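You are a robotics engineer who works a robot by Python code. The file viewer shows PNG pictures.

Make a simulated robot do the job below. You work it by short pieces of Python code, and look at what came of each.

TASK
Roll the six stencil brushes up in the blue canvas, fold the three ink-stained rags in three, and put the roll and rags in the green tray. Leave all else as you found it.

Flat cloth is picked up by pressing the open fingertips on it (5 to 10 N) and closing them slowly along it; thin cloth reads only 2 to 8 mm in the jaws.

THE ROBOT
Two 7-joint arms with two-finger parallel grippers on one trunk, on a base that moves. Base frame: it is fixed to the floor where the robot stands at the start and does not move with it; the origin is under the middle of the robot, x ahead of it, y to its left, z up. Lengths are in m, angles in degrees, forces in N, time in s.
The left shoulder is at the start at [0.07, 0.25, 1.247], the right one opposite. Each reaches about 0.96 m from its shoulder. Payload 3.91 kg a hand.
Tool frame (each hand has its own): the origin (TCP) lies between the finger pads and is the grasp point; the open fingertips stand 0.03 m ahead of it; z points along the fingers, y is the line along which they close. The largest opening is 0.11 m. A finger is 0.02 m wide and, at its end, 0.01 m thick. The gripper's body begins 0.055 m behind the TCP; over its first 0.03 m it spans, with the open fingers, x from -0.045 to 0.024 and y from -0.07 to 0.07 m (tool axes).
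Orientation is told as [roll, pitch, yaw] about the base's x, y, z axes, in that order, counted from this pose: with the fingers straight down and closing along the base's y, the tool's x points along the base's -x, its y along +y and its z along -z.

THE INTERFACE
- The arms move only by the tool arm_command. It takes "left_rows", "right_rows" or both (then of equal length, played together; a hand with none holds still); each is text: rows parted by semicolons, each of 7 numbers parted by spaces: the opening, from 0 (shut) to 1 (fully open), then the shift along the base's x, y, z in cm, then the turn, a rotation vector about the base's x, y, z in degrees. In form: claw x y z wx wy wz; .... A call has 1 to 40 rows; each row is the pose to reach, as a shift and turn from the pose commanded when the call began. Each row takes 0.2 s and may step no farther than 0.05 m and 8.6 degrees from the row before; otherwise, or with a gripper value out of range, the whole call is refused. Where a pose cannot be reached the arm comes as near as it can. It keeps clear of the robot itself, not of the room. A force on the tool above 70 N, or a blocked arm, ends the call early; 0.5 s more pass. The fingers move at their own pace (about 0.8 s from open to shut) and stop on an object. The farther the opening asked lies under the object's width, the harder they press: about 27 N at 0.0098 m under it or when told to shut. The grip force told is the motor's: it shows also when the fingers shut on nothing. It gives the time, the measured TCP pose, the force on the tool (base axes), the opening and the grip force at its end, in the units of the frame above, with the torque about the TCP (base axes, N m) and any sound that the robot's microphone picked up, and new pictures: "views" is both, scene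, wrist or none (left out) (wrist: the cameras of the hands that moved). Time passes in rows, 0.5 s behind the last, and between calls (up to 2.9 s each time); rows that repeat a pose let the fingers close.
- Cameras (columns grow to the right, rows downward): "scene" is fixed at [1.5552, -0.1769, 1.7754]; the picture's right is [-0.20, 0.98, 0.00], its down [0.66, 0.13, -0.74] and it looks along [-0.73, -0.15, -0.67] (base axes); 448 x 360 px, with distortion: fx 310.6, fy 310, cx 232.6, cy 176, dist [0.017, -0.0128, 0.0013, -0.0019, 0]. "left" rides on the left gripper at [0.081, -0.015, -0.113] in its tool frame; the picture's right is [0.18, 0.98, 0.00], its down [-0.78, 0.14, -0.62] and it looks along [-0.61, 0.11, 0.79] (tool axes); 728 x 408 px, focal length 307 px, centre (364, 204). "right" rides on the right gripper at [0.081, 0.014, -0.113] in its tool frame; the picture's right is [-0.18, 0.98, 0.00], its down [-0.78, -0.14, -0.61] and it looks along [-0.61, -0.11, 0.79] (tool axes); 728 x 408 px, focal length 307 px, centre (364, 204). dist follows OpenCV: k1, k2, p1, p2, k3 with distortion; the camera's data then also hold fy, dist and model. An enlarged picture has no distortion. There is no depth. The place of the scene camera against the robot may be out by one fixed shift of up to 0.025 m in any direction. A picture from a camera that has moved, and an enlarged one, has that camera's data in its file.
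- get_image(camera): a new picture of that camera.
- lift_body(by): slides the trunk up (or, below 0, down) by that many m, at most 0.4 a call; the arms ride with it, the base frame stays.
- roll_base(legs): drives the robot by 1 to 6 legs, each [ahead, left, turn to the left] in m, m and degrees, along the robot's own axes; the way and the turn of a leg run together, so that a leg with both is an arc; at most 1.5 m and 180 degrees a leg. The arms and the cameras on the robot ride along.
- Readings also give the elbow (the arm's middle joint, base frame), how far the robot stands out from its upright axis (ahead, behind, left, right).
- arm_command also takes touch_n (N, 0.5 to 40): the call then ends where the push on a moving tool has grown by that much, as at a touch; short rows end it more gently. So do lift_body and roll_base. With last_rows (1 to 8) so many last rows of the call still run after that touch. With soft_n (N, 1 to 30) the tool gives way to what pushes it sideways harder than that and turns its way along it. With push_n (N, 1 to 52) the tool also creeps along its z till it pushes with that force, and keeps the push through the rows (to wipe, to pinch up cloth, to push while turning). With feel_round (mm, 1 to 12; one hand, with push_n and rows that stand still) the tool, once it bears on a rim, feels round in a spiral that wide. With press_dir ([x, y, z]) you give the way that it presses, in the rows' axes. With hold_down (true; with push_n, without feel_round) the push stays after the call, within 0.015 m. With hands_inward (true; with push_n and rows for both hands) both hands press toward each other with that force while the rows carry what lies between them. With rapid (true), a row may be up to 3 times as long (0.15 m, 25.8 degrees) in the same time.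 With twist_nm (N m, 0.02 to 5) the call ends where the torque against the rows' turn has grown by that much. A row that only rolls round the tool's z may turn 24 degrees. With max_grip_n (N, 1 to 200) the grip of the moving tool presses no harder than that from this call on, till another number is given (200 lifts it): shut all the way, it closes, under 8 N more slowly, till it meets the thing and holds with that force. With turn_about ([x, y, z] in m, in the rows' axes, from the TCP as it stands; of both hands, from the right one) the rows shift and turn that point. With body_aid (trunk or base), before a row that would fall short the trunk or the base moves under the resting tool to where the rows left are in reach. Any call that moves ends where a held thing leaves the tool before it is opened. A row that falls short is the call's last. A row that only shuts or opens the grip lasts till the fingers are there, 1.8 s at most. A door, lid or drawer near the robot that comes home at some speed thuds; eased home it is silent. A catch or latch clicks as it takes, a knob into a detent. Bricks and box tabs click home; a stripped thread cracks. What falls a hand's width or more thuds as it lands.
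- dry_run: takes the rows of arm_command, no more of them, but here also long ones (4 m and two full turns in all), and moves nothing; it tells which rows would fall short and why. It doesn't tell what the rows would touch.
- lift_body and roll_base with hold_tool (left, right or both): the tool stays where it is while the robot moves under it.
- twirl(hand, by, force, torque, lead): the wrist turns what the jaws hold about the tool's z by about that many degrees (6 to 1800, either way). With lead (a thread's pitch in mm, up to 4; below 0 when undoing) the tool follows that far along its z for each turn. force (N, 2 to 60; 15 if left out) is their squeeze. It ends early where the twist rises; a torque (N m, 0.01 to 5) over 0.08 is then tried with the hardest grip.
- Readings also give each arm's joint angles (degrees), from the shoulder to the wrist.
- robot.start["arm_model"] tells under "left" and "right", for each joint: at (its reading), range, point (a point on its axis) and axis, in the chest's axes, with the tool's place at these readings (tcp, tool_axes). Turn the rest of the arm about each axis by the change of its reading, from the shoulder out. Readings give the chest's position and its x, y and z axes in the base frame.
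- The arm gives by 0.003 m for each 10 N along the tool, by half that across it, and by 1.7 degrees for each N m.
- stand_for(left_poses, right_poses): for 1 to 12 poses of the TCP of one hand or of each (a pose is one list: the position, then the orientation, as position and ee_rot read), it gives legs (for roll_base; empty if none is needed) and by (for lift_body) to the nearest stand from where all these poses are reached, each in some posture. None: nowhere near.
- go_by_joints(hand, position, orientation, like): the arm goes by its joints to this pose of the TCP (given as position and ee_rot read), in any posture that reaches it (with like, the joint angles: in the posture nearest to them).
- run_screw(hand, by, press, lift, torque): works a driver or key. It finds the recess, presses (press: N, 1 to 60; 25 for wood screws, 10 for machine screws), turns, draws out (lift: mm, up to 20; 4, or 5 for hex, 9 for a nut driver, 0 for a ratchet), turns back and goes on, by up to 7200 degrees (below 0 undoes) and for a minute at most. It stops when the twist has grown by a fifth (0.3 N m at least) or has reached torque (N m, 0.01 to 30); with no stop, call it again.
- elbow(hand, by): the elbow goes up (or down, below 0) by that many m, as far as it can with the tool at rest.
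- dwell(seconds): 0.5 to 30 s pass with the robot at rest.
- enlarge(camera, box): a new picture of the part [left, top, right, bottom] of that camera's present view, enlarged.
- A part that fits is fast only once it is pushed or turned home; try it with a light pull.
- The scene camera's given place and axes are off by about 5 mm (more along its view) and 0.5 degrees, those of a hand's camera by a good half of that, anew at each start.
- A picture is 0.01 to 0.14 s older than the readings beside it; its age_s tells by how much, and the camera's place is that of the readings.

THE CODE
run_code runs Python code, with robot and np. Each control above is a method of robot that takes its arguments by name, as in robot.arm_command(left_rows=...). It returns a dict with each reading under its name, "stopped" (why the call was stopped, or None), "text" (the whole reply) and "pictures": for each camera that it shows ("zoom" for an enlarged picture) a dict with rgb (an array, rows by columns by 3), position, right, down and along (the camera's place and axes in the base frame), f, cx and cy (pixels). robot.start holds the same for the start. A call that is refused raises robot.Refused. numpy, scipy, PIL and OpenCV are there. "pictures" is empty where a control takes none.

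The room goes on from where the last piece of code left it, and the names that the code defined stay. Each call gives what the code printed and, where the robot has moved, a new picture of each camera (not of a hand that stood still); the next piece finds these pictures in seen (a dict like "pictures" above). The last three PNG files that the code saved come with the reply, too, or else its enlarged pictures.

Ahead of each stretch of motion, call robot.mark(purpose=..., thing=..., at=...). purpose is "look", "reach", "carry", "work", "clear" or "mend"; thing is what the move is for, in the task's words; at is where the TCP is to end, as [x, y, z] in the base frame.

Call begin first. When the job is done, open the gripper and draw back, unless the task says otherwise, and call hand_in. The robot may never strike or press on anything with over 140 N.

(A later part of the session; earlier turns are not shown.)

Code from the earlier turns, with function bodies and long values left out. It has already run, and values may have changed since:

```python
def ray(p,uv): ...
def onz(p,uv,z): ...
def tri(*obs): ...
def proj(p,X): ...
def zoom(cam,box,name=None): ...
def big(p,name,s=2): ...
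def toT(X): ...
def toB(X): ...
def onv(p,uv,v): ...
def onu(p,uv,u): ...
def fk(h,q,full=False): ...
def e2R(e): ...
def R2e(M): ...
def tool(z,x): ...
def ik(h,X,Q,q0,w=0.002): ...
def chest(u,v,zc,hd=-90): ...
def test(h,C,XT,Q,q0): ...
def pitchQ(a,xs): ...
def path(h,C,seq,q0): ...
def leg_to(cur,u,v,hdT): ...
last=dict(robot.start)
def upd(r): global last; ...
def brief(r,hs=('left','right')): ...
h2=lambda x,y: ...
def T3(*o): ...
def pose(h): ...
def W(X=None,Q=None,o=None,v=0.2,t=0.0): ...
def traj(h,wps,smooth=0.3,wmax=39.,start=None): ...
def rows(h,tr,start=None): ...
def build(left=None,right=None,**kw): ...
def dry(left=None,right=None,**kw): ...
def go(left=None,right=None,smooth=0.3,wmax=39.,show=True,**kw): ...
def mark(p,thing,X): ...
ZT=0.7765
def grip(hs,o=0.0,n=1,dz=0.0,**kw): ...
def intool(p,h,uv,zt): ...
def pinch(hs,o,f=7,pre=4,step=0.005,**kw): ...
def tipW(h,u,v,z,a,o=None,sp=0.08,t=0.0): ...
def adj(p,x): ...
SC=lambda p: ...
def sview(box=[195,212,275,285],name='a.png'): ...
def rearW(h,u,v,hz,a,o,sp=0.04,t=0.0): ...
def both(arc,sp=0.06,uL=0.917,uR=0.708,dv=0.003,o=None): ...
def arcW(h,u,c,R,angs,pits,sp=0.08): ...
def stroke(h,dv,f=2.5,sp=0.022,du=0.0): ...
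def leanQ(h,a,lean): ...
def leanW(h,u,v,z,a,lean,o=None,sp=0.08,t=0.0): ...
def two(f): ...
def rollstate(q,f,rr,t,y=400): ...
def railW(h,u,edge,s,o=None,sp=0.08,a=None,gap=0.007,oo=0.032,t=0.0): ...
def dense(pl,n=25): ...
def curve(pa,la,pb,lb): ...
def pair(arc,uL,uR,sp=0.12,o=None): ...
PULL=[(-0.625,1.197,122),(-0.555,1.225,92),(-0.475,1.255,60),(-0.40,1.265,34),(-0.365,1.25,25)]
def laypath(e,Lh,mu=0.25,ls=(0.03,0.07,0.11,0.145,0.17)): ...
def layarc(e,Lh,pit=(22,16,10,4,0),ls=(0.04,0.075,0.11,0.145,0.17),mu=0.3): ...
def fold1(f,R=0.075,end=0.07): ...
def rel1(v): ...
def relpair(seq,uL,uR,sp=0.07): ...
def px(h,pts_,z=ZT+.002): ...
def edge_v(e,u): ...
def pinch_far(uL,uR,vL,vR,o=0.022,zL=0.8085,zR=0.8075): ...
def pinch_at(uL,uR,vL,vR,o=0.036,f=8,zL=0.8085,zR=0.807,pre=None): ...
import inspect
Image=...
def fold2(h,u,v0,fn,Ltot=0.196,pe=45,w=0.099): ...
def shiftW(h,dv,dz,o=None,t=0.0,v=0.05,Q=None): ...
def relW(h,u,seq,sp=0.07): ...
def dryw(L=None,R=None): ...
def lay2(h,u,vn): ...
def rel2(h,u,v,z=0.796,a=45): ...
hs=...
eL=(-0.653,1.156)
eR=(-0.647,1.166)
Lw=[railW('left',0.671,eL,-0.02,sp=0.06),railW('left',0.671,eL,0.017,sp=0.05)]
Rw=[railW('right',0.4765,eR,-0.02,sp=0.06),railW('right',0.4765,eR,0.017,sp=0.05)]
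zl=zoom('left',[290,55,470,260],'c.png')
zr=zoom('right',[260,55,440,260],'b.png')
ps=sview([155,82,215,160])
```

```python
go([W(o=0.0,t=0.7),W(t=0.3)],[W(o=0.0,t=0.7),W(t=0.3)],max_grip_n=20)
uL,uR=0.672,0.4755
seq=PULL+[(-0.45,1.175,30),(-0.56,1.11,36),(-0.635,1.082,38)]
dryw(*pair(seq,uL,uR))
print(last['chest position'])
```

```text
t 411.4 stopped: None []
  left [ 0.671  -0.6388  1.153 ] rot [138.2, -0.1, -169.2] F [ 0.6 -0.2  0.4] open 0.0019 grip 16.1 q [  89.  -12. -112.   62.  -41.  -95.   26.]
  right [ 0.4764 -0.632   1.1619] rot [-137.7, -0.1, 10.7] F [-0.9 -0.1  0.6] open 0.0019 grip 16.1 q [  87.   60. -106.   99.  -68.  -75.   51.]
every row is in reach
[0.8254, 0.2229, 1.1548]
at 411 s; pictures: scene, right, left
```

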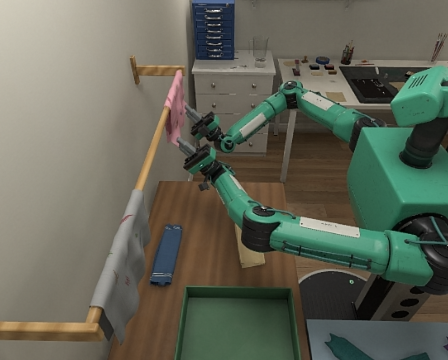

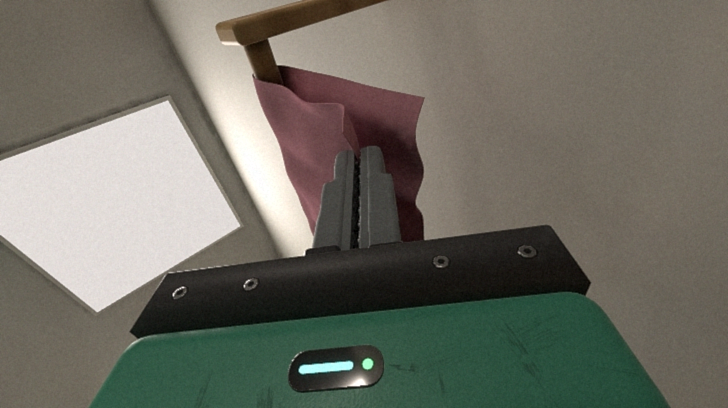

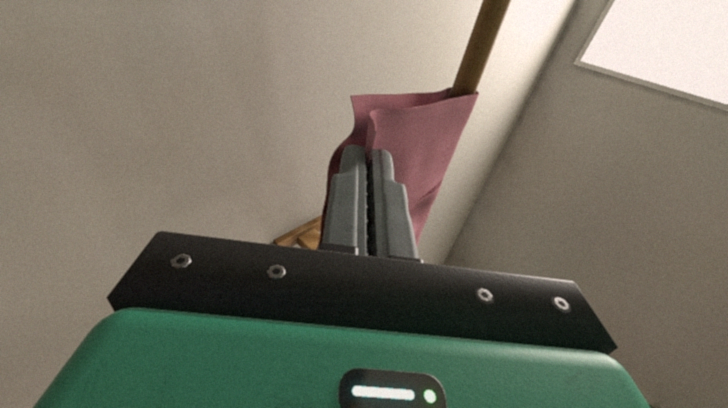

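```python
from scipy.optimize import minimize
from PIL import ImageDraw
def simfold(path,Lh=0.275,N=22,Lg=0.009,mu=0.35,ds=0.003,snap=False):
    "quasi-static strip hanging from the tips; path rows (v,z,pitch)"
    l=Lh/N;B=Lg**3;s=(np.arange(N)+1)*l;w=np.full(N,l);w[-1]=l/2
    tot=Lh+0.017;gz=ZT+0.001+0.002*np.floor((Lh-s)/(tot/3)+1e-9)
    P=np.array(path,float);d=np.r_[0,np.cumsum(np.hypot(*np.diff(P[:,:2],axis=0).T))]
    tt=np.linspace(0,d[-1],int(d[-1]/ds)+2);PP=np.stack([np.interp(tt,d,P[:,i]) for i in range(3)],1)
    th=np.zeros(N);xp=None;Nf=np.zeros(N);kc=40.;eps=3e-4;out=[]
    for v,z,a in PP:
        a0=np.radians(a)
        for it in range(2):
            def E(th):
                sx,cx=np.sin(th),np.cos(th);x=v-l*np.cumsum(sx);y=z-l*np.cumsum(cx)
                k=np.diff(np.r_[a0,th]);kk=np.full(N,B/l);kk[0]*=2
                pen=np.maximum(gz-y,0);e=0.5*np.sum(kk*k*k)+np.sum(w*y)+0.5*kc*np.sum(pen**2)
                gy=w-kc*pen;gx=np.zeros(N)
                if xp is not None:
                    dx=x-xp;r=np.sqrt(dx*dx+eps*eps);e+=mu*np.sum(Nf*r);gx=mu*Nf*dx/r
                g=kk*k-np.r_[(kk*k)[1:],0]-l*cx*np.cumsum(gx[::-1])[::-1]+l*sx*np.cumsum(gy[::-1])[::-1]
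                return e*1e4,g*1e4
            th=minimize(E,th,jac=True,method='L-BFGS-B',options=dict(maxiter=300,ftol=1e-13,gtol=1e-6)).x
            x=v-l*np.cumsum(np.sin(th));y=z-l*np.cumsum(np.cos(th));Nf=kc*np.maximum(gz-y,0)
        xp=x;out.append(np.stack([np.r_[v,x],np.r_[z,y]],1))
    return out
def plotsim(outs,name='s.png',e=-0.6):
    ims=[]
    for out in outs:
        im=Image.new('RGB',(420,560),'white');dr=ImageDraw.Draw(im);f=lambda p:[(float((a-e+0.08)*1600),float(540-(b-ZT)*1600)) for a,b in p]
        dr.line(f([(e-0.1,ZT),(e+0.2,ZT)]),fill='black')
        for k in (0,0.097): dr.line(f([(e+k,ZT-0.01),(e+k,ZT+0.3)]),fill=(200,200,200))
        for o in out[::12]: dr.line(f(o),fill=(120,160,255))
        dr.line(f([o[0] for o in out]),fill='green');dr.line(f(out[-1]),fill='red',width=2);ims.append(np.array(im))
    Image.fromarray(np.hstack(ims)).save(name)
def zpath(e,Lh,w,lead=0.035,d1=0.0,d2=0.0):
    zt=ZT+Lh;h1=zt-w+d1;h2_=zt-2*w+d2
    return [(e-0.045,zt+0.004,35),(e+0.02,zt-0.022,30),(e+0.075,zt-0.056,25),(e+w+0.022,h1+0.006,20),
            (e+w-0.02,h1+0.004,14),(e+w-0.075,h1-0.025,8),(e-0.005,h1-0.068,3),(e-0.024,h2_+0.006,2),
            (e+0.012,h2_+0.004,14),(e+0.046,h2_-0.014,29),(e+0.068,ZT+0.042,39),(e+w-0.021,0.796,45)]
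import time;t0=time.time()
e=-0.6;outs=[simfold(zpath(e,0.275,0.097),N=N,Lg=Lg,mu=mu) for N,Lg,mu in ((22,0.009,0.35),(11,0.009,0.35),(22,0.013,0.25))]
plotsim(outs);print(time.time()-t0)
for o in outs: print(np.round(o[-1][:,0]-e,3))
```

```text
2.4770913124084473
[ 0.076  0.074  0.062  0.049  0.037  0.024  0.012 -0.001  0.012  0.024  0.037  0.049  0.062  0.074  0.087  0.075  0.062  0.05   0.037  0.025  0.012 -0.
 -0.013]
[ 0.076  0.052  0.063  0.038  0.014  0.039  0.064  0.089  0.064  0.039  0.014 -0.011]
[ 0.076  0.069  0.058  0.045  0.033  0.02   0.009 -0.003 -0.004  0.008  0.021  0.033  0.046  0.058  0.07   0.079  0.067  0.054  0.042  0.029  0.017  0.004
 -0.008]
at 411 s; pictures: s.png
```

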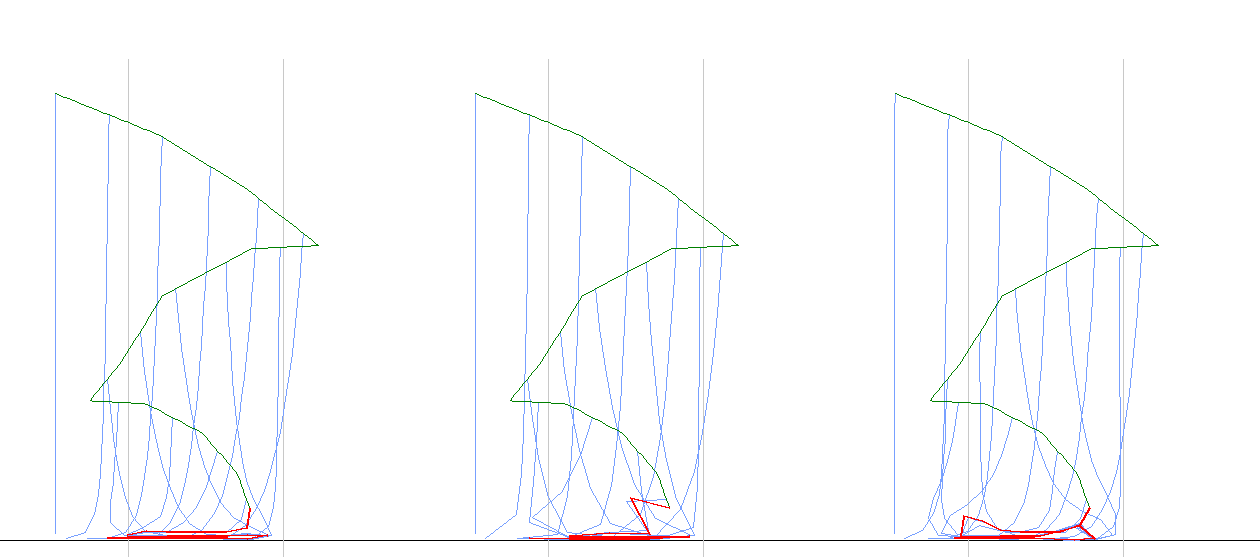

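```python
src=inspect.getsource(simfold).replace("e=0.5*np.sum(kk*k*k)","e=(np.sum(kk*(1-np.cos(k))) if snap else 0.5*np.sum(kk*k*k))").replace("g=kk*k-np.r_[(kk*k)[1:],0]","m=kk*(np.sin(k) if snap else k);g=m-np.r_[m[1:],0]")
exec(src)
def folds(o,Lh):
    x=o[:,0];n=len(x)-1;l=Lh/n
    i2=int(np.argmin(x[:int(n*0.55)+1]));i1=i2+int(np.argmax(x[i2:]))
    return (n-i1)*l,(i1-i2)*l,i2*l+0.017,x[-1],x[i1],x[i2]
ENS=[(11,0.011,0.3,False),(12,0.011,0.4,False),(11,0.015,0.4,False),(12,0.015,0.3,False),(11,0.014,0.3,True),(12,0.014,0.4,True),(24,0.011,0.35,False)]
def zpath(e,Lh,w,d1=0.0,d2=0.0,a1=0.022,a2=0.024,b=0.0):
    zt=ZT+Lh;h1=zt-w+d1;h2_=zt-2*w+d2
    return [(e-0.04,zt+0.004,35),(e+0.025,zt-0.022,30),(e+0.08,zt-0.056,25),(e+w+a1,h1+0.004,20),
            (e+w-0.025,h1+0.002,14),(e+w-0.08-b,h1-0.025,8),(e-0.012-b,(h1+h2_)/2-0.015,3),(e-a2,h2_+0.004,2),
            (e+0.012,h2_+0.004,14),(e+0.046,h2_-0.010,29),(e+0.068,ZT+0.046,39),(e+w-0.021,0.796,45)]
t0=time.time()
for d1,d2,a2,b in [(0,0,0.024,0),(0.008,0,0.034,0.01),(0.008,-0.008,0.034,0.01),(0.016,0,0.04,0.015),(0.016,-0.01,0.045,0.015)]:
    res=[]
    for N,Lg,mu,sn in ENS:
        o=simfold(zpath(e,0.275,0.097,d1,d2,a2=a2,b=b),N=N,Lg=Lg,mu=mu,snap=sn,ds=0.004)[-1];res.append(folds(o,0.275))
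    res=np.array(res);res[:,3:]-=e;print(d1,d2,a2,b,'\n',res.T.round(3))
print(time.time()-t0)
```

```text
0 0 0.024 0 
 [[ 0.1    0.092  0.1    0.092  0.1    0.092  0.092]
 [ 0.075  0.092  0.075  0.092  0.075  0.092  0.08 ]
 [ 0.117  0.109  0.117  0.109  0.117  0.109  0.12 ]
 [-0.012 -0.008 -0.013 -0.008 -0.013 -0.009 -0.011]
 [ 0.088  0.083  0.087  0.084  0.087  0.083  0.08 ]
 [ 0.013 -0.008  0.012 -0.008  0.012 -0.009  0.002]]
0.008 0 0.034 0.01 
 [[ 0.075  0.092  0.1    0.092  0.075  0.092  0.08 ]
 [ 0.1    0.092  0.075  0.092  0.1    0.092  0.092]
 [ 0.117  0.109  0.117  0.109  0.117  0.109  0.12 ]
 [ 0.008 -0.009 -0.017 -0.009  0.008 -0.009 -0.009]
 [ 0.083  0.082  0.083  0.082  0.083  0.083  0.071]
 [-0.017 -0.009  0.008 -0.009 -0.017 -0.009 -0.016]]
0.008 -0.008 0.034 0.01 
 [[ 0.075  0.092  0.1    0.092  0.075  0.092  0.08 ]
 [ 0.1    0.092  0.075  0.092  0.1    0.092  0.092]
 [ 0.117  0.109  0.117  0.109  0.117  0.109  0.12 ]
 [ 0.008 -0.009 -0.016 -0.009  0.008 -0.009 -0.009]
 [ 0.083  0.082  0.084  0.082  0.083  0.083  0.071]
 [-0.017 -0.009  0.009 -0.009 -0.017 -0.009 -0.017]]
0.016 0 0.04 0.015 
 [[ 0.075  0.069  0.075  0.069  0.075  0.069  0.069]
 [ 0.1    0.092  0.075  0.092  0.1    0.092  0.092]
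 [ 0.117  0.132  0.142  0.132  0.117  0.132  0.132]
 [ 0.008 -0.004 -0.005 -0.001  0.008 -0.005 -0.003]
 [ 0.083  0.065  0.07   0.067  0.083  0.064  0.066]
 [-0.017 -0.027 -0.005 -0.024 -0.017 -0.028 -0.023]]
0.016 -0.01 0.045 0.015 
 [[ 0.075  0.069  0.075  0.069  0.075  0.092  0.069]
 [ 0.1    0.092  0.1    0.092  0.1    0.092  0.092]
 [ 0.117  0.132  0.117  0.132  0.117  0.109  0.132]
 [ 0.008 -0.005  0.006 -0.001  0.008 -0.009 -0.003]
 [ 0.083  0.064  0.081  0.067  0.083  0.082  0.066]
 [-0.017 -0.027 -0.018 -0.024 -0.017 -0.009 -0.024]]
18.975005388259888
at 411 s; pictures: none, as the robot has not moved
```

```python
uL,uR=0.672,0.4755
n=len(PULL)
Lw,Rw=pair(PULL,uL,uR,sp=0.13)
mark('carry','ink-stained rag (pink)',[0.574,-0.617,1.105])
go(Lw,Rw)
ps=sview([150,100,270,250])
```

```text
t 415.3 stopped: None []
  left [ 0.6726 -0.3517  1.277 ] rot [24.9, 0.0, -169.3] F [ 0.4 -0.5  0.1] open 0.0019 grip 16.4 q [ 114.  -10.  -66.   88.   88. -114.    8.]
  right [ 0.4754 -0.3525  1.2778] rot [-25.1, 0.0, 11.1] F [-0.5 -0.6  0.2] open 0.0019 grip 16.6 q [ 140.   74.  -93.  120.  107. -104.  -42.]
at 416 s; pictures: scene, right, left, a.png
```

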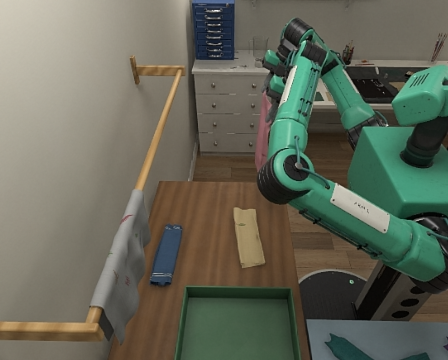

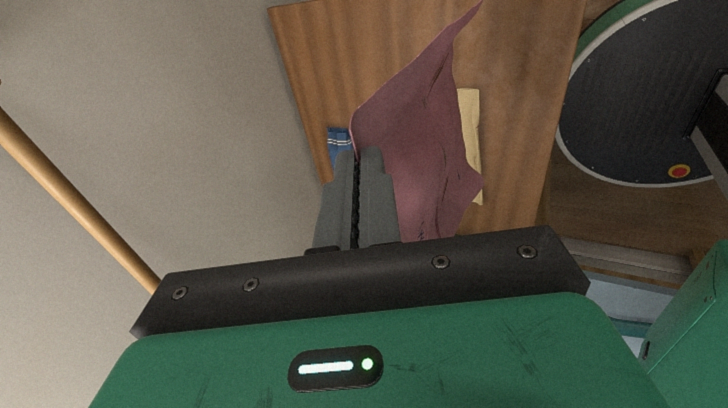

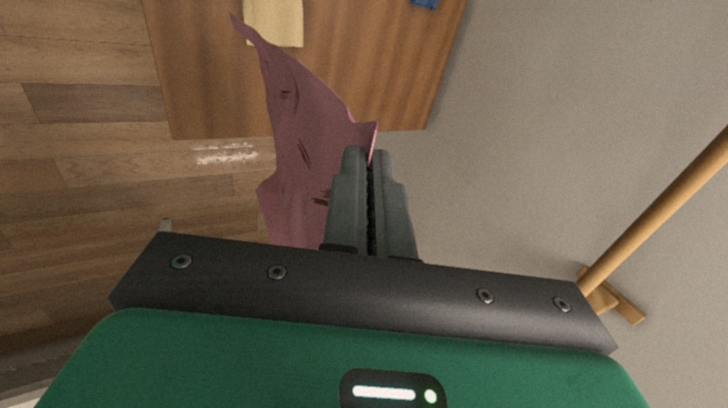

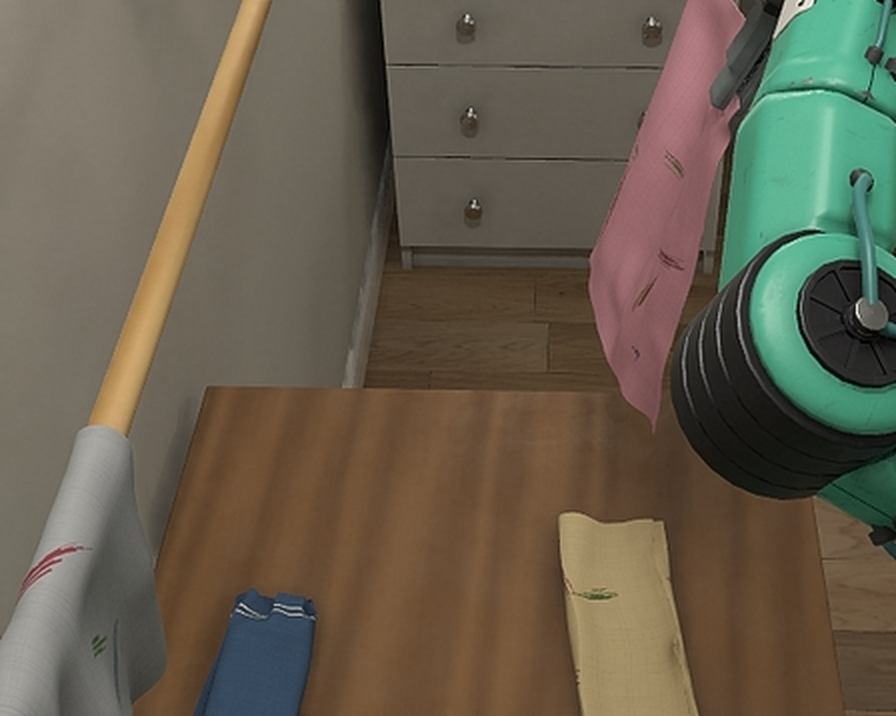

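```python
pl=robot.get_image(camera='left')['pictures']['left'];pr=robot.get_image(camera='right')['pictures']['right']
print('+u bottom',T3((seen['left'],(230,12)),(seen['right'],(484,183)),(ps,h2(654,434))))
print('-u bottom',T3((seen['left'],(257,190)),(seen['right'],(484,0))),T3((seen['left'],(257,190)),(ps,h2(590,255))))
print('table end',px('right',[(267,7),(585,0)],z=ZT),px('left',[(172,139),(426,130)],z=ZT),[toT(onz(ps,h2(*q),ZT)) for q in [(206,387),(660,393)]])
Image.fromarray(np.vstack([pl['rgb'],pr['rgb']])).save('b.png')
p3=sview([222,193,272,275])
```

```text
+u bottom (array([ 0.6868, -0.3533,  0.9589]), [0.02, 0.0189, 0.0386])
-u bottom (array([ 0.4482, -0.3504,  0.9656]), [0.0018, 0.0018]) (array([ 0.3412, -0.4045,  0.8501]), [0.0371, 0.0371])
table end [[ 0.4316 -0.8054  0.7765]
 [ 0.49   -0.2398  0.7765]] [[ 0.4435 -0.2355  0.7765]
 [ 0.4425 -0.8145  0.7765]] [array([ 0.4375, -0.8146,  0.7765]), array([ 0.4384, -0.3676,  0.7765])]
at 419 s; pictures: b.png, a.png
```

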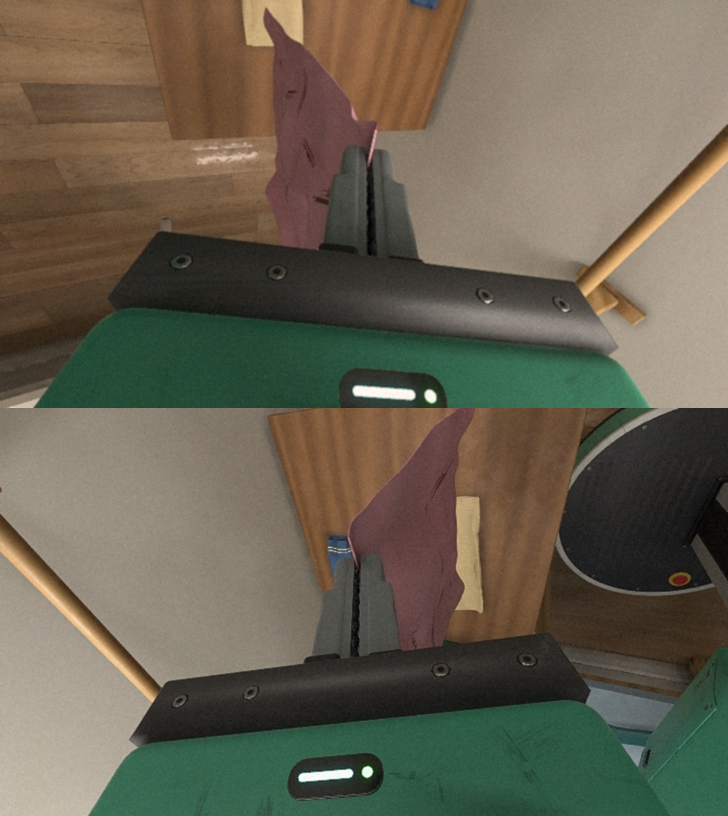

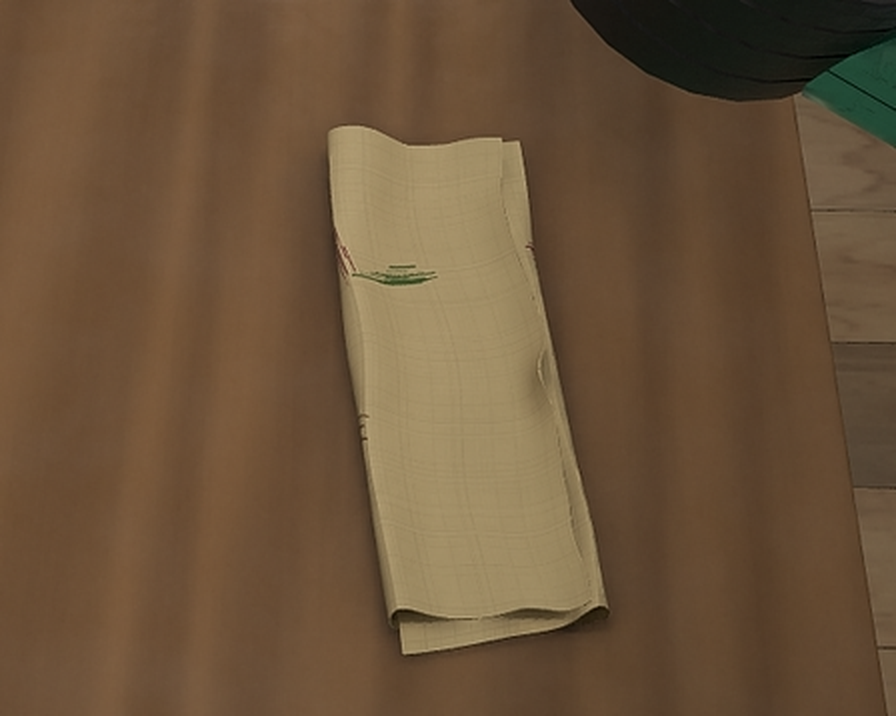

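```python
uL,uR=0.684,0.4875
seq=[(-0.45,1.18,30),(-0.57,1.115,35),(-0.645,1.088,37)]
Lw,Rw=pair(seq,[0.676,0.681,uL],[0.4795,0.4845,uR],sp=0.12)
go(Lw,Rw,smooth=0.9)
ps=sview([150,100,270,250])
```

```text
t 423.8 stopped: None []
  left [ 0.684  -0.6272  1.1123] rot [37.0, -0.1, -169.0] F [ 0.6 -0.2 -0.3] open 0.0019 grip 16.0 q [104.  -7. -93.  67.  69. -81. -14.]
  right [ 0.4877 -0.6267  1.1108] rot [-37.1, 0.1, 10.7] F [-0.6 -0.8  0.5] open 0.0019 grip 16.2 q [ 115.   58. -107.   99.   78.  -64.  -46.]
at 424 s; pictures: scene, right, left, a.png
```

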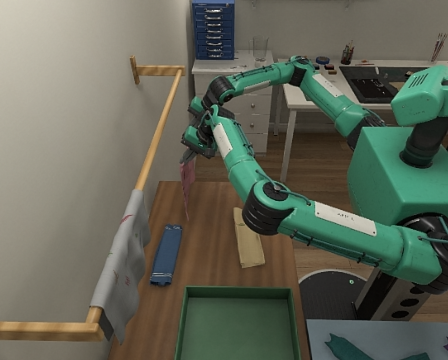

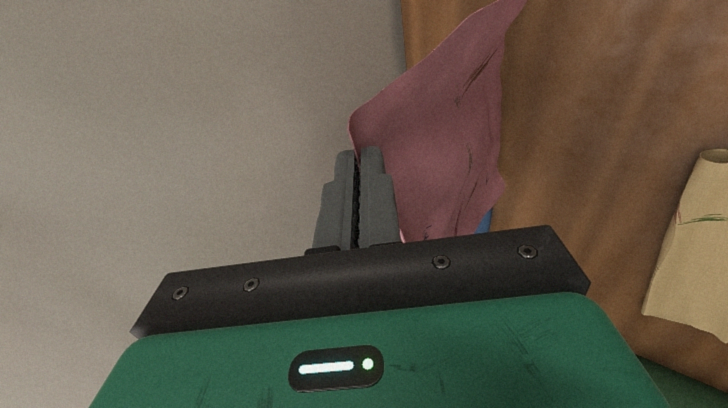

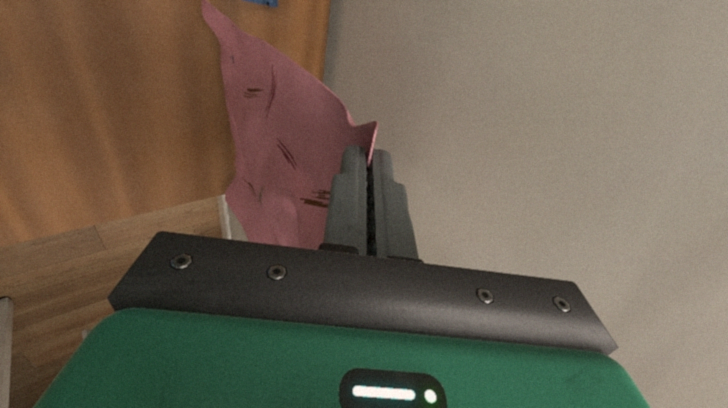

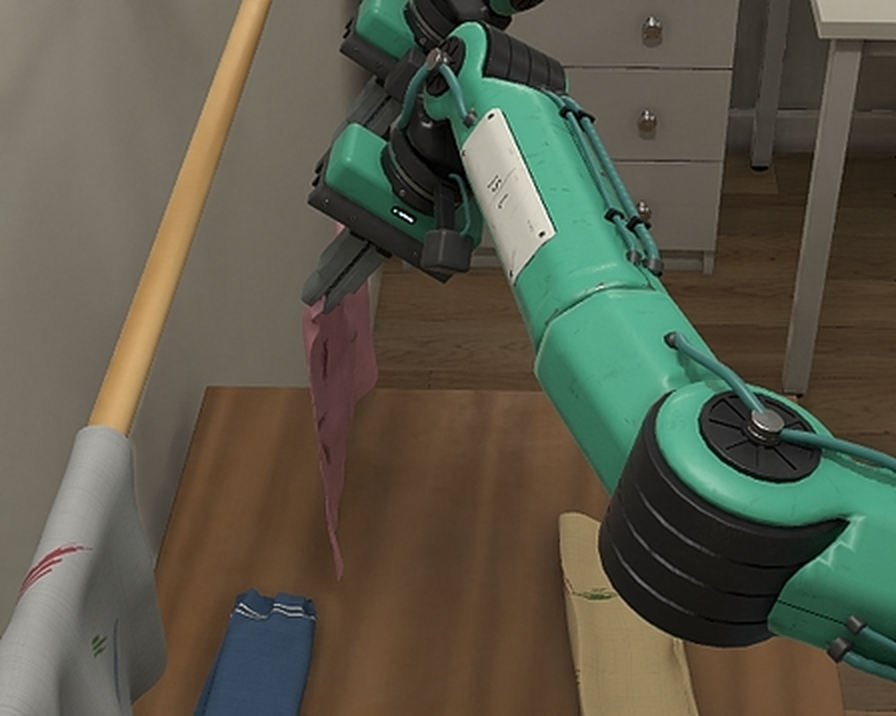

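```python
print('+u bottom',T3((seen['right'],(505,183)),(ps,h2(339,581))),T3((seen['left'],(203,-1)),(ps,h2(339,581))),'-u',T3((seen['left'],(224,196)),(ps,h2(377,383))))
pl=robot.get_image(camera='left')['pictures']['left'];pr=robot.get_image(camera='right')['pictures']['right']
Image.fromarray(np.vstack([pl['rgb'],pr['rgb']])).save('b.png')
ps=sview([160,150,230,230])
```

```text
+u bottom (array([ 0.696 , -0.6488,  0.7944]), [0.0017, 0.0017]) (array([ 0.7099, -0.6465,  0.8114]), [0.0008, 0.0008]) -u (array([ 0.4658, -0.6418,  0.8115]), [0.0014, 0.0014])
at 425 s; pictures: b.png, a.png
```

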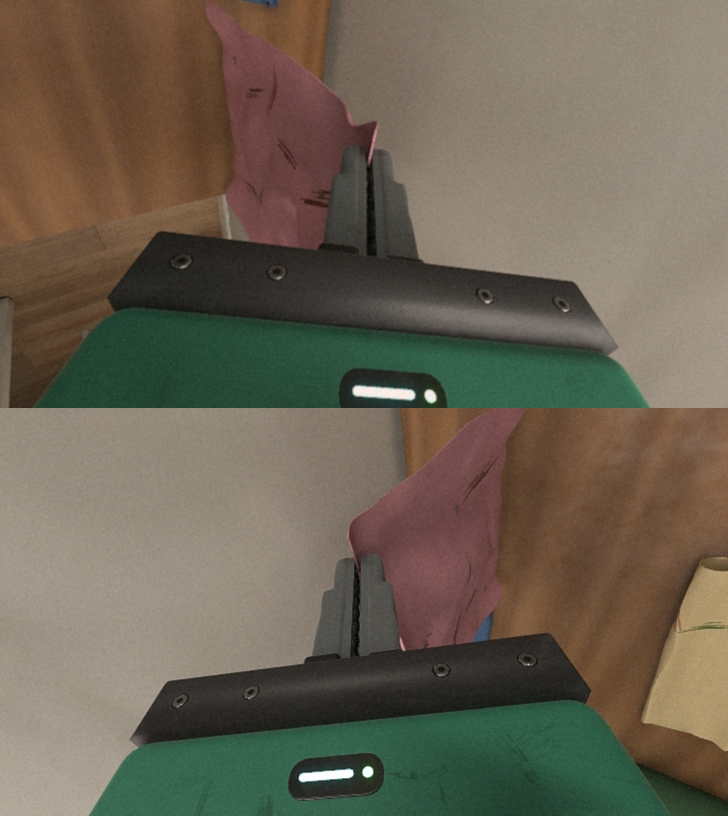

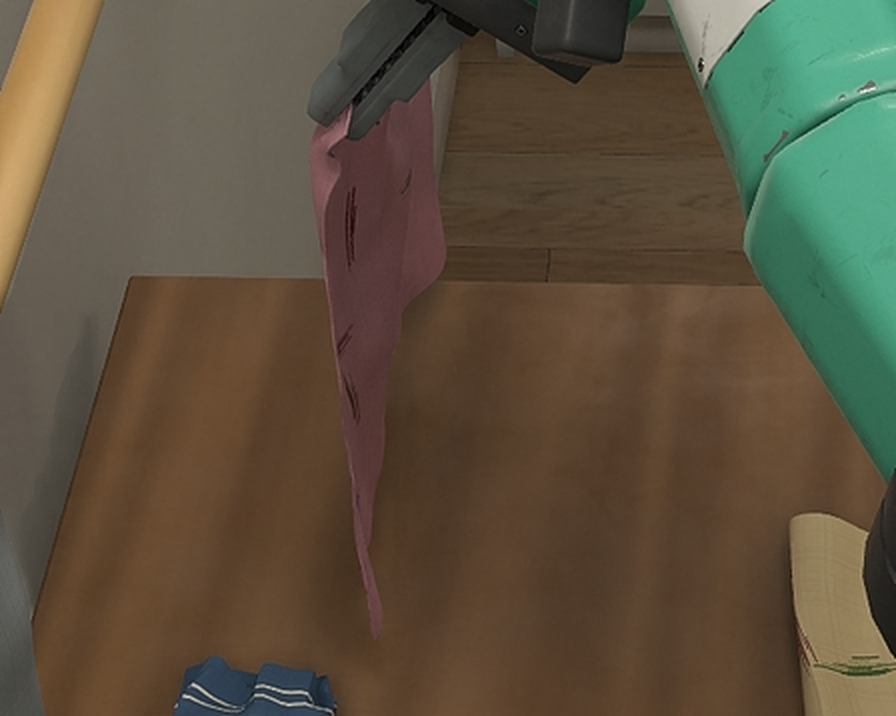

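```python
e=-0.597;Lh=0.281;w=0.099
ZP=zpath(e,Lh,w,d1=-0.003,d2=-0.016,a2=0.04,b=0.015)
ZP[0]=(e-0.035,ZT+Lh+0.003,35);ZP[1]=(e+0.03,ZT+Lh-0.022,30)
print(np.round(ZP,3))
dryw(*pair(ZP,uL,uR))
res=np.array([folds(simfold([(-0.645,1.088,37)]+ZP,Lh=Lh,N=N,Lg=Lg,mu=mu,snap=sn,ds=0.004)[-1],Lh) for N,Lg,mu,sn in ENS]);print(res.T.round(3))
mark('work','ink-stained rag (pink)',[0.586,ZP[3][0],ZP[3][1]+0.028])
go(*pair(ZP[:4],uL,uR,sp=0.08),smooth=0.4)
ps=sview([170,165,240,235])
```

```text
[[-0.632  1.06  35.   ]
 [-0.567  1.036 30.   ]
 [-0.517  1.002 25.   ]
 [-0.476  0.96  20.   ]
 [-0.523  0.958 14.   ]
 [-0.593  0.931  8.   ]
 [-0.624  0.885  3.   ]
 [-0.637  0.848  2.   ]
 [-0.585  0.848 14.   ]
 [-0.551  0.834 29.   ]
 [-0.529  0.822 39.   ]
 [-0.519  0.796 45.   ]]
every row is in reach
[[ 0.102  0.094  0.102  0.094  0.102  0.094  0.094]
 [ 0.077  0.094  0.077  0.094  0.077  0.094  0.094]
 [ 0.119  0.111  0.119  0.111  0.119  0.111  0.111]
 [-0.619 -0.606 -0.612 -0.606 -0.62  -0.607 -0.609]
 [-0.517 -0.512 -0.51  -0.512 -0.518 -0.514 -0.515]
 [-0.593 -0.606 -0.587 -0.606 -0.594 -0.607 -0.606]]
t 428.4 stopped: None []
  left [ 0.6838 -0.4657  0.9875] rot [20.0, 0.2, -169.4] F [ 0.7  0.3 -0.2] open 0.0019 grip 16.4 q [ 96.  -4. -94.  89.  76. -87.   4.]
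  right [ 0.4875 -0.4652  0.9883] rot [-20.0, -0.3, 10.6] F [-0.8 -0.5  0.6] open 0.0019 grip 16.4 q [ 112.   72. -113.  121.   79.  -71.  -39.]
at 428 s; pictures: scene, right, left, a.png
```

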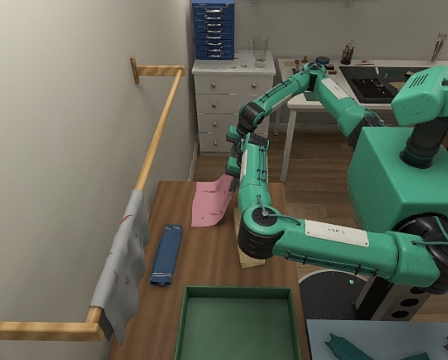

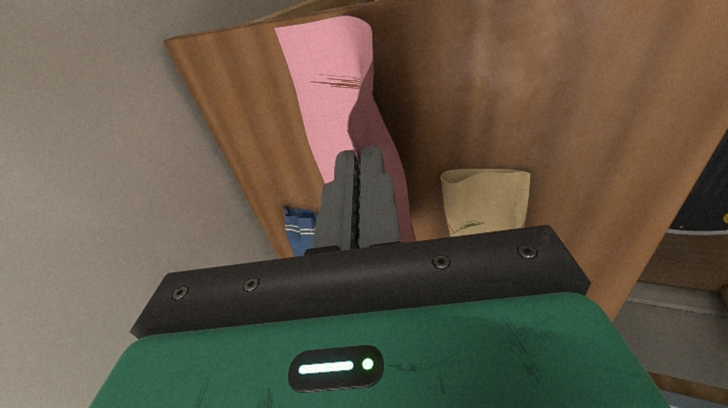

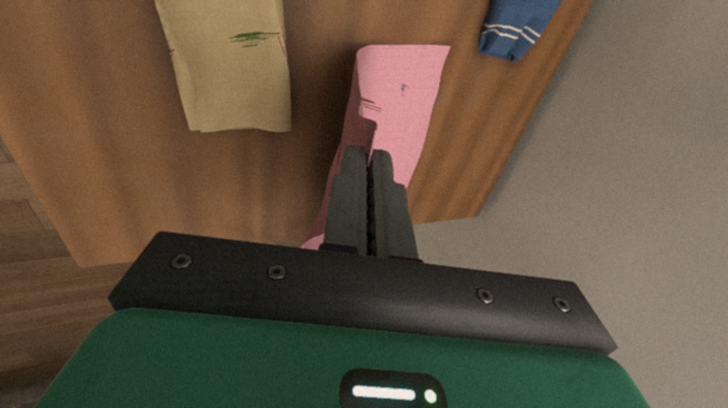

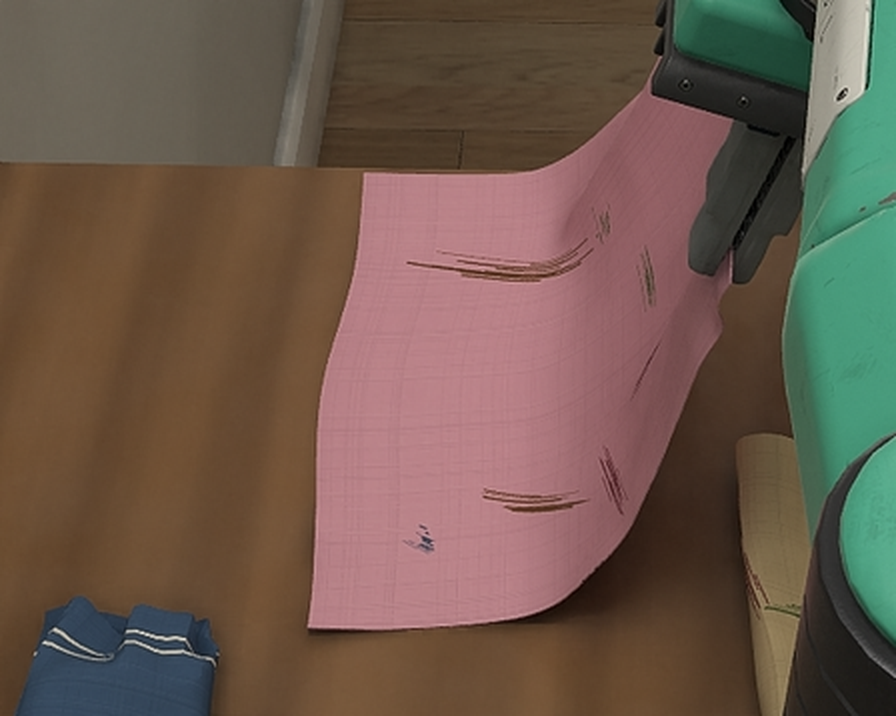

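```python
for q in [(364,173),(350,290),(322,390),(315,500),(308,629)]: print(toT(onz(ps,h2(*q),ZT+.002)))
print(px('left',[(450,45)]),px('right',[(275,29)]))
prof=np.array([toT(onu(ps,h2(*q),0.708)) for q in [(308,629),(420,628),(500,622),(550,608),(590,575),(630,530),(665,450),(695,380),(720,335)]]);print(prof.round(3))
print(np.cumsum(np.linalg.norm(np.diff(prof,axis=0),axis=1)).round(3))
o=simfold([(-0.645,1.088,37)]+ZP[:4],Lh=Lh,N=24,Lg=0.011,mu=0.35,ds=0.004)[-1];print(o[::2].round(3).T)
```

```text
[ 0.4429 -0.6377  0.7785]
[ 0.5184 -0.6365  0.7785]
[ 0.5785 -0.6423  0.7785]
[ 0.6402 -0.6385  0.7785]
[ 0.7074 -0.6339  0.7785]
[[ 0.7143 -0.6372  0.7785]] [[ 0.4439 -0.6334  0.7785]]
[[ 0.577 -0.755  0.779]
 [ 0.585 -0.712  0.781]
 [ 0.591 -0.68   0.785]
 [ 0.595 -0.661  0.794]
 [ 0.598 -0.645  0.814]
 [ 0.601 -0.629  0.841]
 [ 0.603 -0.616  0.887]
 [ 0.605 -0.605  0.925]
 [ 0.607 -0.596  0.949]]
[0.044 0.076 0.098 0.124 0.156 0.203 0.243 0.268]
[[-0.476 -0.478 -0.479 -0.481 -0.484 -0.487 -0.491 -0.497 -0.512 -0.535 -0.558 -0.582 -0.605]
 [ 0.96   0.936  0.913  0.889  0.866  0.843  0.82   0.797  0.78   0.777  0.777  0.777  0.777]]
at 428 s; pictures: none, as the robot has not moved
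```

```python
def onU(p,uv,u):
    o,d=ray(p,uv);o=toT(o);d=toT(d);return o+d*(u-o[0])/d[0]
pts=[(308,629),(420,628),(500,622),(550,608),(590,575),(630,530),(665,450),(695,380),(720,335)]
for u in (0.706,0.712):
    prof=np.array([onU(ps,h2(*q),u) for q in pts]);print(prof[:,1:].round(3).T);print(np.cumsum(np.linalg.norm(np.diff(prof,axis=0),axis=1)).round(3))
zl=zoom('left',[300,30,470,190],'c.png');zr=zoom('right',[260,0,430,190],'b.png')
```

```text
[[-0.634 -0.59  -0.558 -0.538 -0.522 -0.506 -0.492 -0.481 -0.471]
 [ 0.777  0.778  0.783  0.792  0.812  0.839  0.885  0.923  0.947]]
[0.045 0.077 0.099 0.125 0.156 0.204 0.244 0.269]
[[-0.633 -0.589 -0.557 -0.537 -0.521 -0.505 -0.492 -0.48  -0.471]
 [ 0.784  0.786  0.79   0.799  0.819  0.846  0.891  0.929  0.953]]
[0.044 0.076 0.098 0.124 0.155 0.202 0.242 0.267]
at 428 s; pictures: c.png, b.png
```

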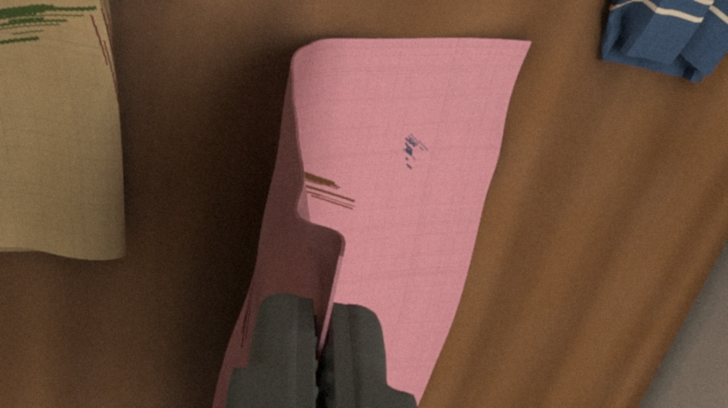

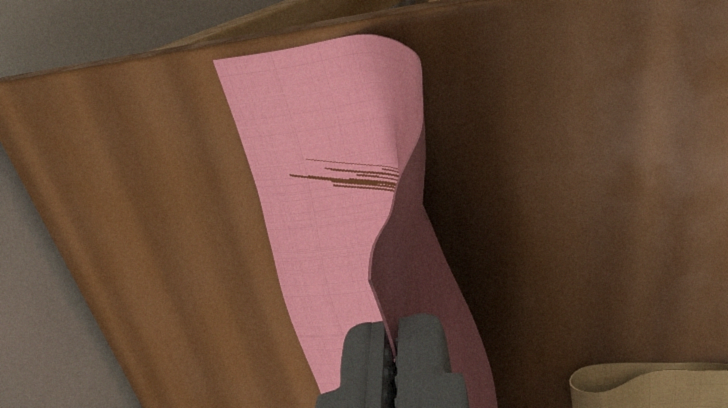

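```python
pre=[(-0.645,1.088,37)]+ZP[:4]
for mu in (0.6,0.9,1.3):
    o=simfold(pre,Lh=Lh,N=24,Lg=0.012,mu=mu,ds=0.004)[-1];print(mu,o[::2].round(3).T)
pre=[(-0.667,1.088,37),(-0.66,1.06,35),(-0.595,1.036,30),(-0.535,1.002,25),(-0.476,0.96,20)]
ENS2=[(11,0.011,0.9,False),(12,0.011,0.9,False),(11,0.015,0.9,False),(12,0.015,0.9,False),(11,0.014,0.9,True),(12,0.014,0.9,True),(24,0.012,0.9,False)]
def zrest(e,Lh,w,d1,d2,a2,b):
    return zpath(e,Lh,w,d1=d1,d2=d2,a2=a2,b=b)[4:]
for d1,d2,a2,b in [(-0.003,-0.016,0.04,0.015),(0.0,-0.012,0.05,0.025),(-0.003,-0.022,0.05,0.025),(0.003,-0.022,0.055,0.03)]:
    res=np.array([folds(simfold(pre+zrest(-0.634,Lh,w,d1,d2,a2,b),Lh=Lh,N=N,Lg=Lg,mu=mu,snap=sn,ds=0.004)[-1],Lh) for N,Lg,mu,sn in ENS2]);print(d1,d2,a2,b,'\n',res.T.round(3))
```

```text
0.6 [[-0.476 -0.478 -0.481 -0.483 -0.487 -0.491 -0.496 -0.505 -0.52  -0.542 -0.566 -0.589 -0.613]
 [ 0.96   0.936  0.913  0.89   0.866  0.843  0.821  0.799  0.781  0.777  0.777  0.777  0.777]]
0.9 [[-0.476 -0.479 -0.482 -0.485 -0.489 -0.494 -0.5   -0.51  -0.525 -0.547 -0.571 -0.594 -0.618]
 [ 0.96   0.936  0.913  0.89   0.867  0.844  0.821  0.8    0.782  0.777  0.777  0.777  0.777]]
1.3 [[-0.476 -0.479 -0.482 -0.486 -0.491 -0.496 -0.503 -0.513 -0.529 -0.551 -0.574 -0.598 -0.621]
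 [ 0.96   0.936  0.913  0.89   0.867  0.844  0.822  0.801  0.783  0.777  0.777  0.777  0.777]]
-0.003 -0.016 0.04 0.015 
 [[ 0.077  0.094  0.077  0.094  0.077  0.094  0.082]
 [ 0.102  0.094  0.102  0.094  0.102  0.094  0.094]
 [ 0.119  0.111  0.119  0.111  0.119  0.111  0.122]
 [-0.634 -0.637 -0.636 -0.637 -0.635 -0.637 -0.637]
 [-0.558 -0.543 -0.559 -0.544 -0.558 -0.544 -0.555]
 [-0.652 -0.636 -0.651 -0.637 -0.651 -0.637 -0.646]]
0.0 -0.012 0.05 0.025 
 [[ 0.077  0.07   0.077  0.094  0.077  0.094  0.082]
 [ 0.102  0.094  0.102  0.094  0.102  0.094  0.094]
 [ 0.119  0.134  0.119  0.111  0.119  0.111  0.122]
 [-0.634 -0.635 -0.636 -0.639 -0.635 -0.64  -0.638]
 [-0.557 -0.565 -0.559 -0.546 -0.558 -0.546 -0.556]
 [-0.653 -0.659 -0.651 -0.639 -0.652 -0.64  -0.647]]
-0.003 -0.022 0.05 0.025 
 [[ 0.077  0.094  0.077  0.094  0.077  0.094  0.082]
 [ 0.077  0.094  0.102  0.094  0.102  0.094  0.094]
 [ 0.145  0.111  0.119  0.111  0.119  0.111  0.122]
 [-0.636 -0.638 -0.636 -0.639 -0.635 -0.639 -0.637]
 [-0.559 -0.544 -0.559 -0.545 -0.559 -0.545 -0.555]
 [-0.636 -0.638 -0.651 -0.639 -0.651 -0.639 -0.646]]
0.003 -0.022 0.055 0.03 
 [[ 0.077  0.07   0.077  0.07   0.077  0.07   0.07 ]
 [ 0.102  0.094  0.102  0.094  0.102  0.094  0.094]
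 [ 0.119  0.134  0.119  0.134  0.119  0.134  0.134]
 [-0.634 -0.635 -0.636 -0.636 -0.635 -0.636 -0.636]
 [-0.558 -0.565 -0.559 -0.566 -0.558 -0.566 -0.566]
 [-0.652 -0.658 -0.651 -0.66  -0.651 -0.659 -0.657]]
at 428 s; pictures: none, as the robot has not moved
```

```python
ENS2=ENS2+[(24,0.012,0.5,False),(13,0.012,0.6,False)]
for d1,d2,a2,b in [(-0.012,-0.028,0.035,0.01),(-0.016,-0.028,0.035,0.005),(-0.016,-0.036,0.035,0.005),(-0.02,-0.036,0.03,0.0)]:
    outs=[simfold(pre+zrest(-0.634,Lh,w,d1,d2,a2,b),Lh=Lh,N=N,Lg=Lg,mu=mu,snap=sn,ds=0.004) for N,Lg,mu,sn in ENS2]
    res=np.array([folds(o[-1],Lh) for o in outs]);print(d1,d2,a2,b,'\n',res.T.round(3))
    if d1==-0.016 and d2==-0.028: plotsim([outs[0],outs[3],outs[6]],e=-0.636)
print(np.round(zrest(-0.634,Lh,w,-0.016,-0.028,0.035,0.005),3))
```

```text
-0.012 -0.028 0.035 0.01 
 [[ 0.102  0.094  0.102  0.094  0.102  0.094  0.094  0.082  0.086]
 [ 0.102  0.094  0.102  0.094  0.102  0.094  0.094  0.094  0.086]
 [ 0.094  0.111  0.094  0.111  0.094  0.111  0.111  0.122  0.125]
 [-0.636 -0.635 -0.637 -0.637 -0.637 -0.636 -0.637 -0.627 -0.63 ]
 [-0.534 -0.542 -0.535 -0.543 -0.535 -0.543 -0.544 -0.545 -0.543]
 [-0.622 -0.635 -0.624 -0.637 -0.621 -0.636 -0.635 -0.636 -0.629]]
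-0.016 -0.028 0.035 0.005 
 [[ 0.102  0.094  0.102  0.094  0.102  0.094  0.094  0.094  0.086]
 [ 0.102  0.094  0.102  0.094  0.102  0.094  0.094  0.094  0.086]
 [ 0.094  0.111  0.094  0.111  0.094  0.111  0.111  0.111  0.125]
 [-0.635 -0.635 -0.637 -0.637 -0.636 -0.636 -0.637 -0.628 -0.629]
 [-0.533 -0.542 -0.535 -0.543 -0.534 -0.542 -0.543 -0.535 -0.543]
 [-0.627 -0.635 -0.627 -0.637 -0.626 -0.636 -0.634 -0.626 -0.629]]
-0.016 -0.036 0.035 0.005 
 [[ 0.102  0.094  0.102  0.094  0.102  0.094  0.094  0.094  0.086]
 [ 0.102  0.094  0.102  0.094  0.102  0.094  0.094  0.094  0.086]
 [ 0.094  0.111  0.094  0.111  0.094  0.111  0.111  0.111  0.125]
 [-0.635 -0.635 -0.636 -0.637 -0.636 -0.636 -0.637 -0.628 -0.629]
 [-0.533 -0.541 -0.534 -0.543 -0.534 -0.542 -0.543 -0.535 -0.543]
 [-0.628 -0.635 -0.628 -0.636 -0.627 -0.636 -0.634 -0.625 -0.629]]
-0.02 -0.036 0.03 0.0 
 [[ 0.102  0.094  0.102  0.094  0.102  0.094  0.094  0.094  0.108]
 [ 0.102  0.094  0.102  0.094  0.102  0.094  0.094  0.094  0.086]
 [ 0.094  0.111  0.094  0.111  0.094  0.111  0.111  0.111  0.103]
 [-0.635 -0.635 -0.636 -0.637 -0.636 -0.636 -0.636 -0.627 -0.632]
 [-0.533 -0.541 -0.534 -0.543 -0.533 -0.542 -0.542 -0.534 -0.524]
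 [-0.629 -0.635 -0.628 -0.636 -0.628 -0.636 -0.633 -0.625 -0.611]]
[[-0.56   0.945 14.   ]
 [-0.62   0.918  8.   ]
 [-0.651  0.872  3.   ]
 [-0.669  0.836  2.   ]
 [-0.622  0.836 14.   ]
 [-0.588  0.822 29.   ]
 [-0.566  0.822 39.   ]
 [-0.556  0.796 45.   ]]
at 428 s; pictures: s.png
```

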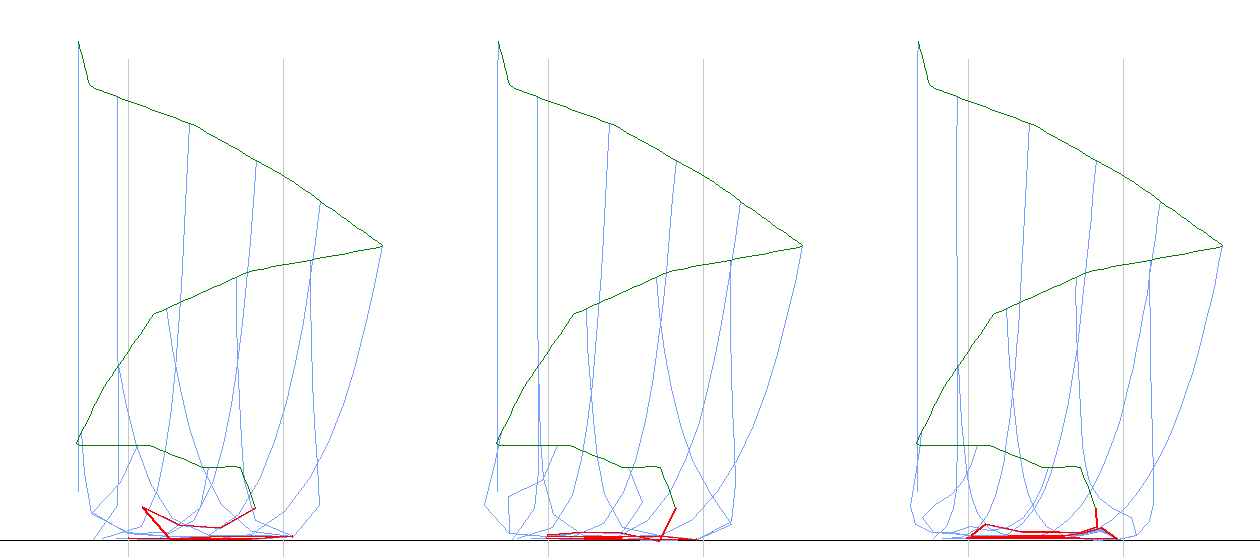

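```python
Z2=[(-0.56,0.945,18),(-0.62,0.918,16),(-0.649,0.872,15),(-0.664,0.837,15)]
Lw,Rw=pair(Z2,uL,uR,sp=0.08)
r=dry(Lw,Rw,smooth=0.3)
if 'every row' in r['text']:
    mark('work','ink-stained rag (pink)',(Lw[-1]['X']+Rw[-1]['X'])/2)
    go(Lw,Rw,smooth=0.3);ps=sview([170,165,240,235])
```

```text
17 rows: every row is in reach
t 432.7 stopped: None []
  left [ 0.6839 -0.6561  0.8659] rot [15.3, -0.2, -169.3] F [ 0.7 -0.1 -0.3] open 0.0019 grip 16.7 q [ 83. -15. -97.  40.  77. -73. -31.]
  right [ 0.4876 -0.6568  0.8656] rot [-15.2, 0.0, 11.3] F [-0.5 -0.4  0.5] open 0.0019 grip 16.1 q [  94.   46. -113.   78.   88.  -58.  -56.]
at 433 s; pictures: scene, right, left, a.png
```

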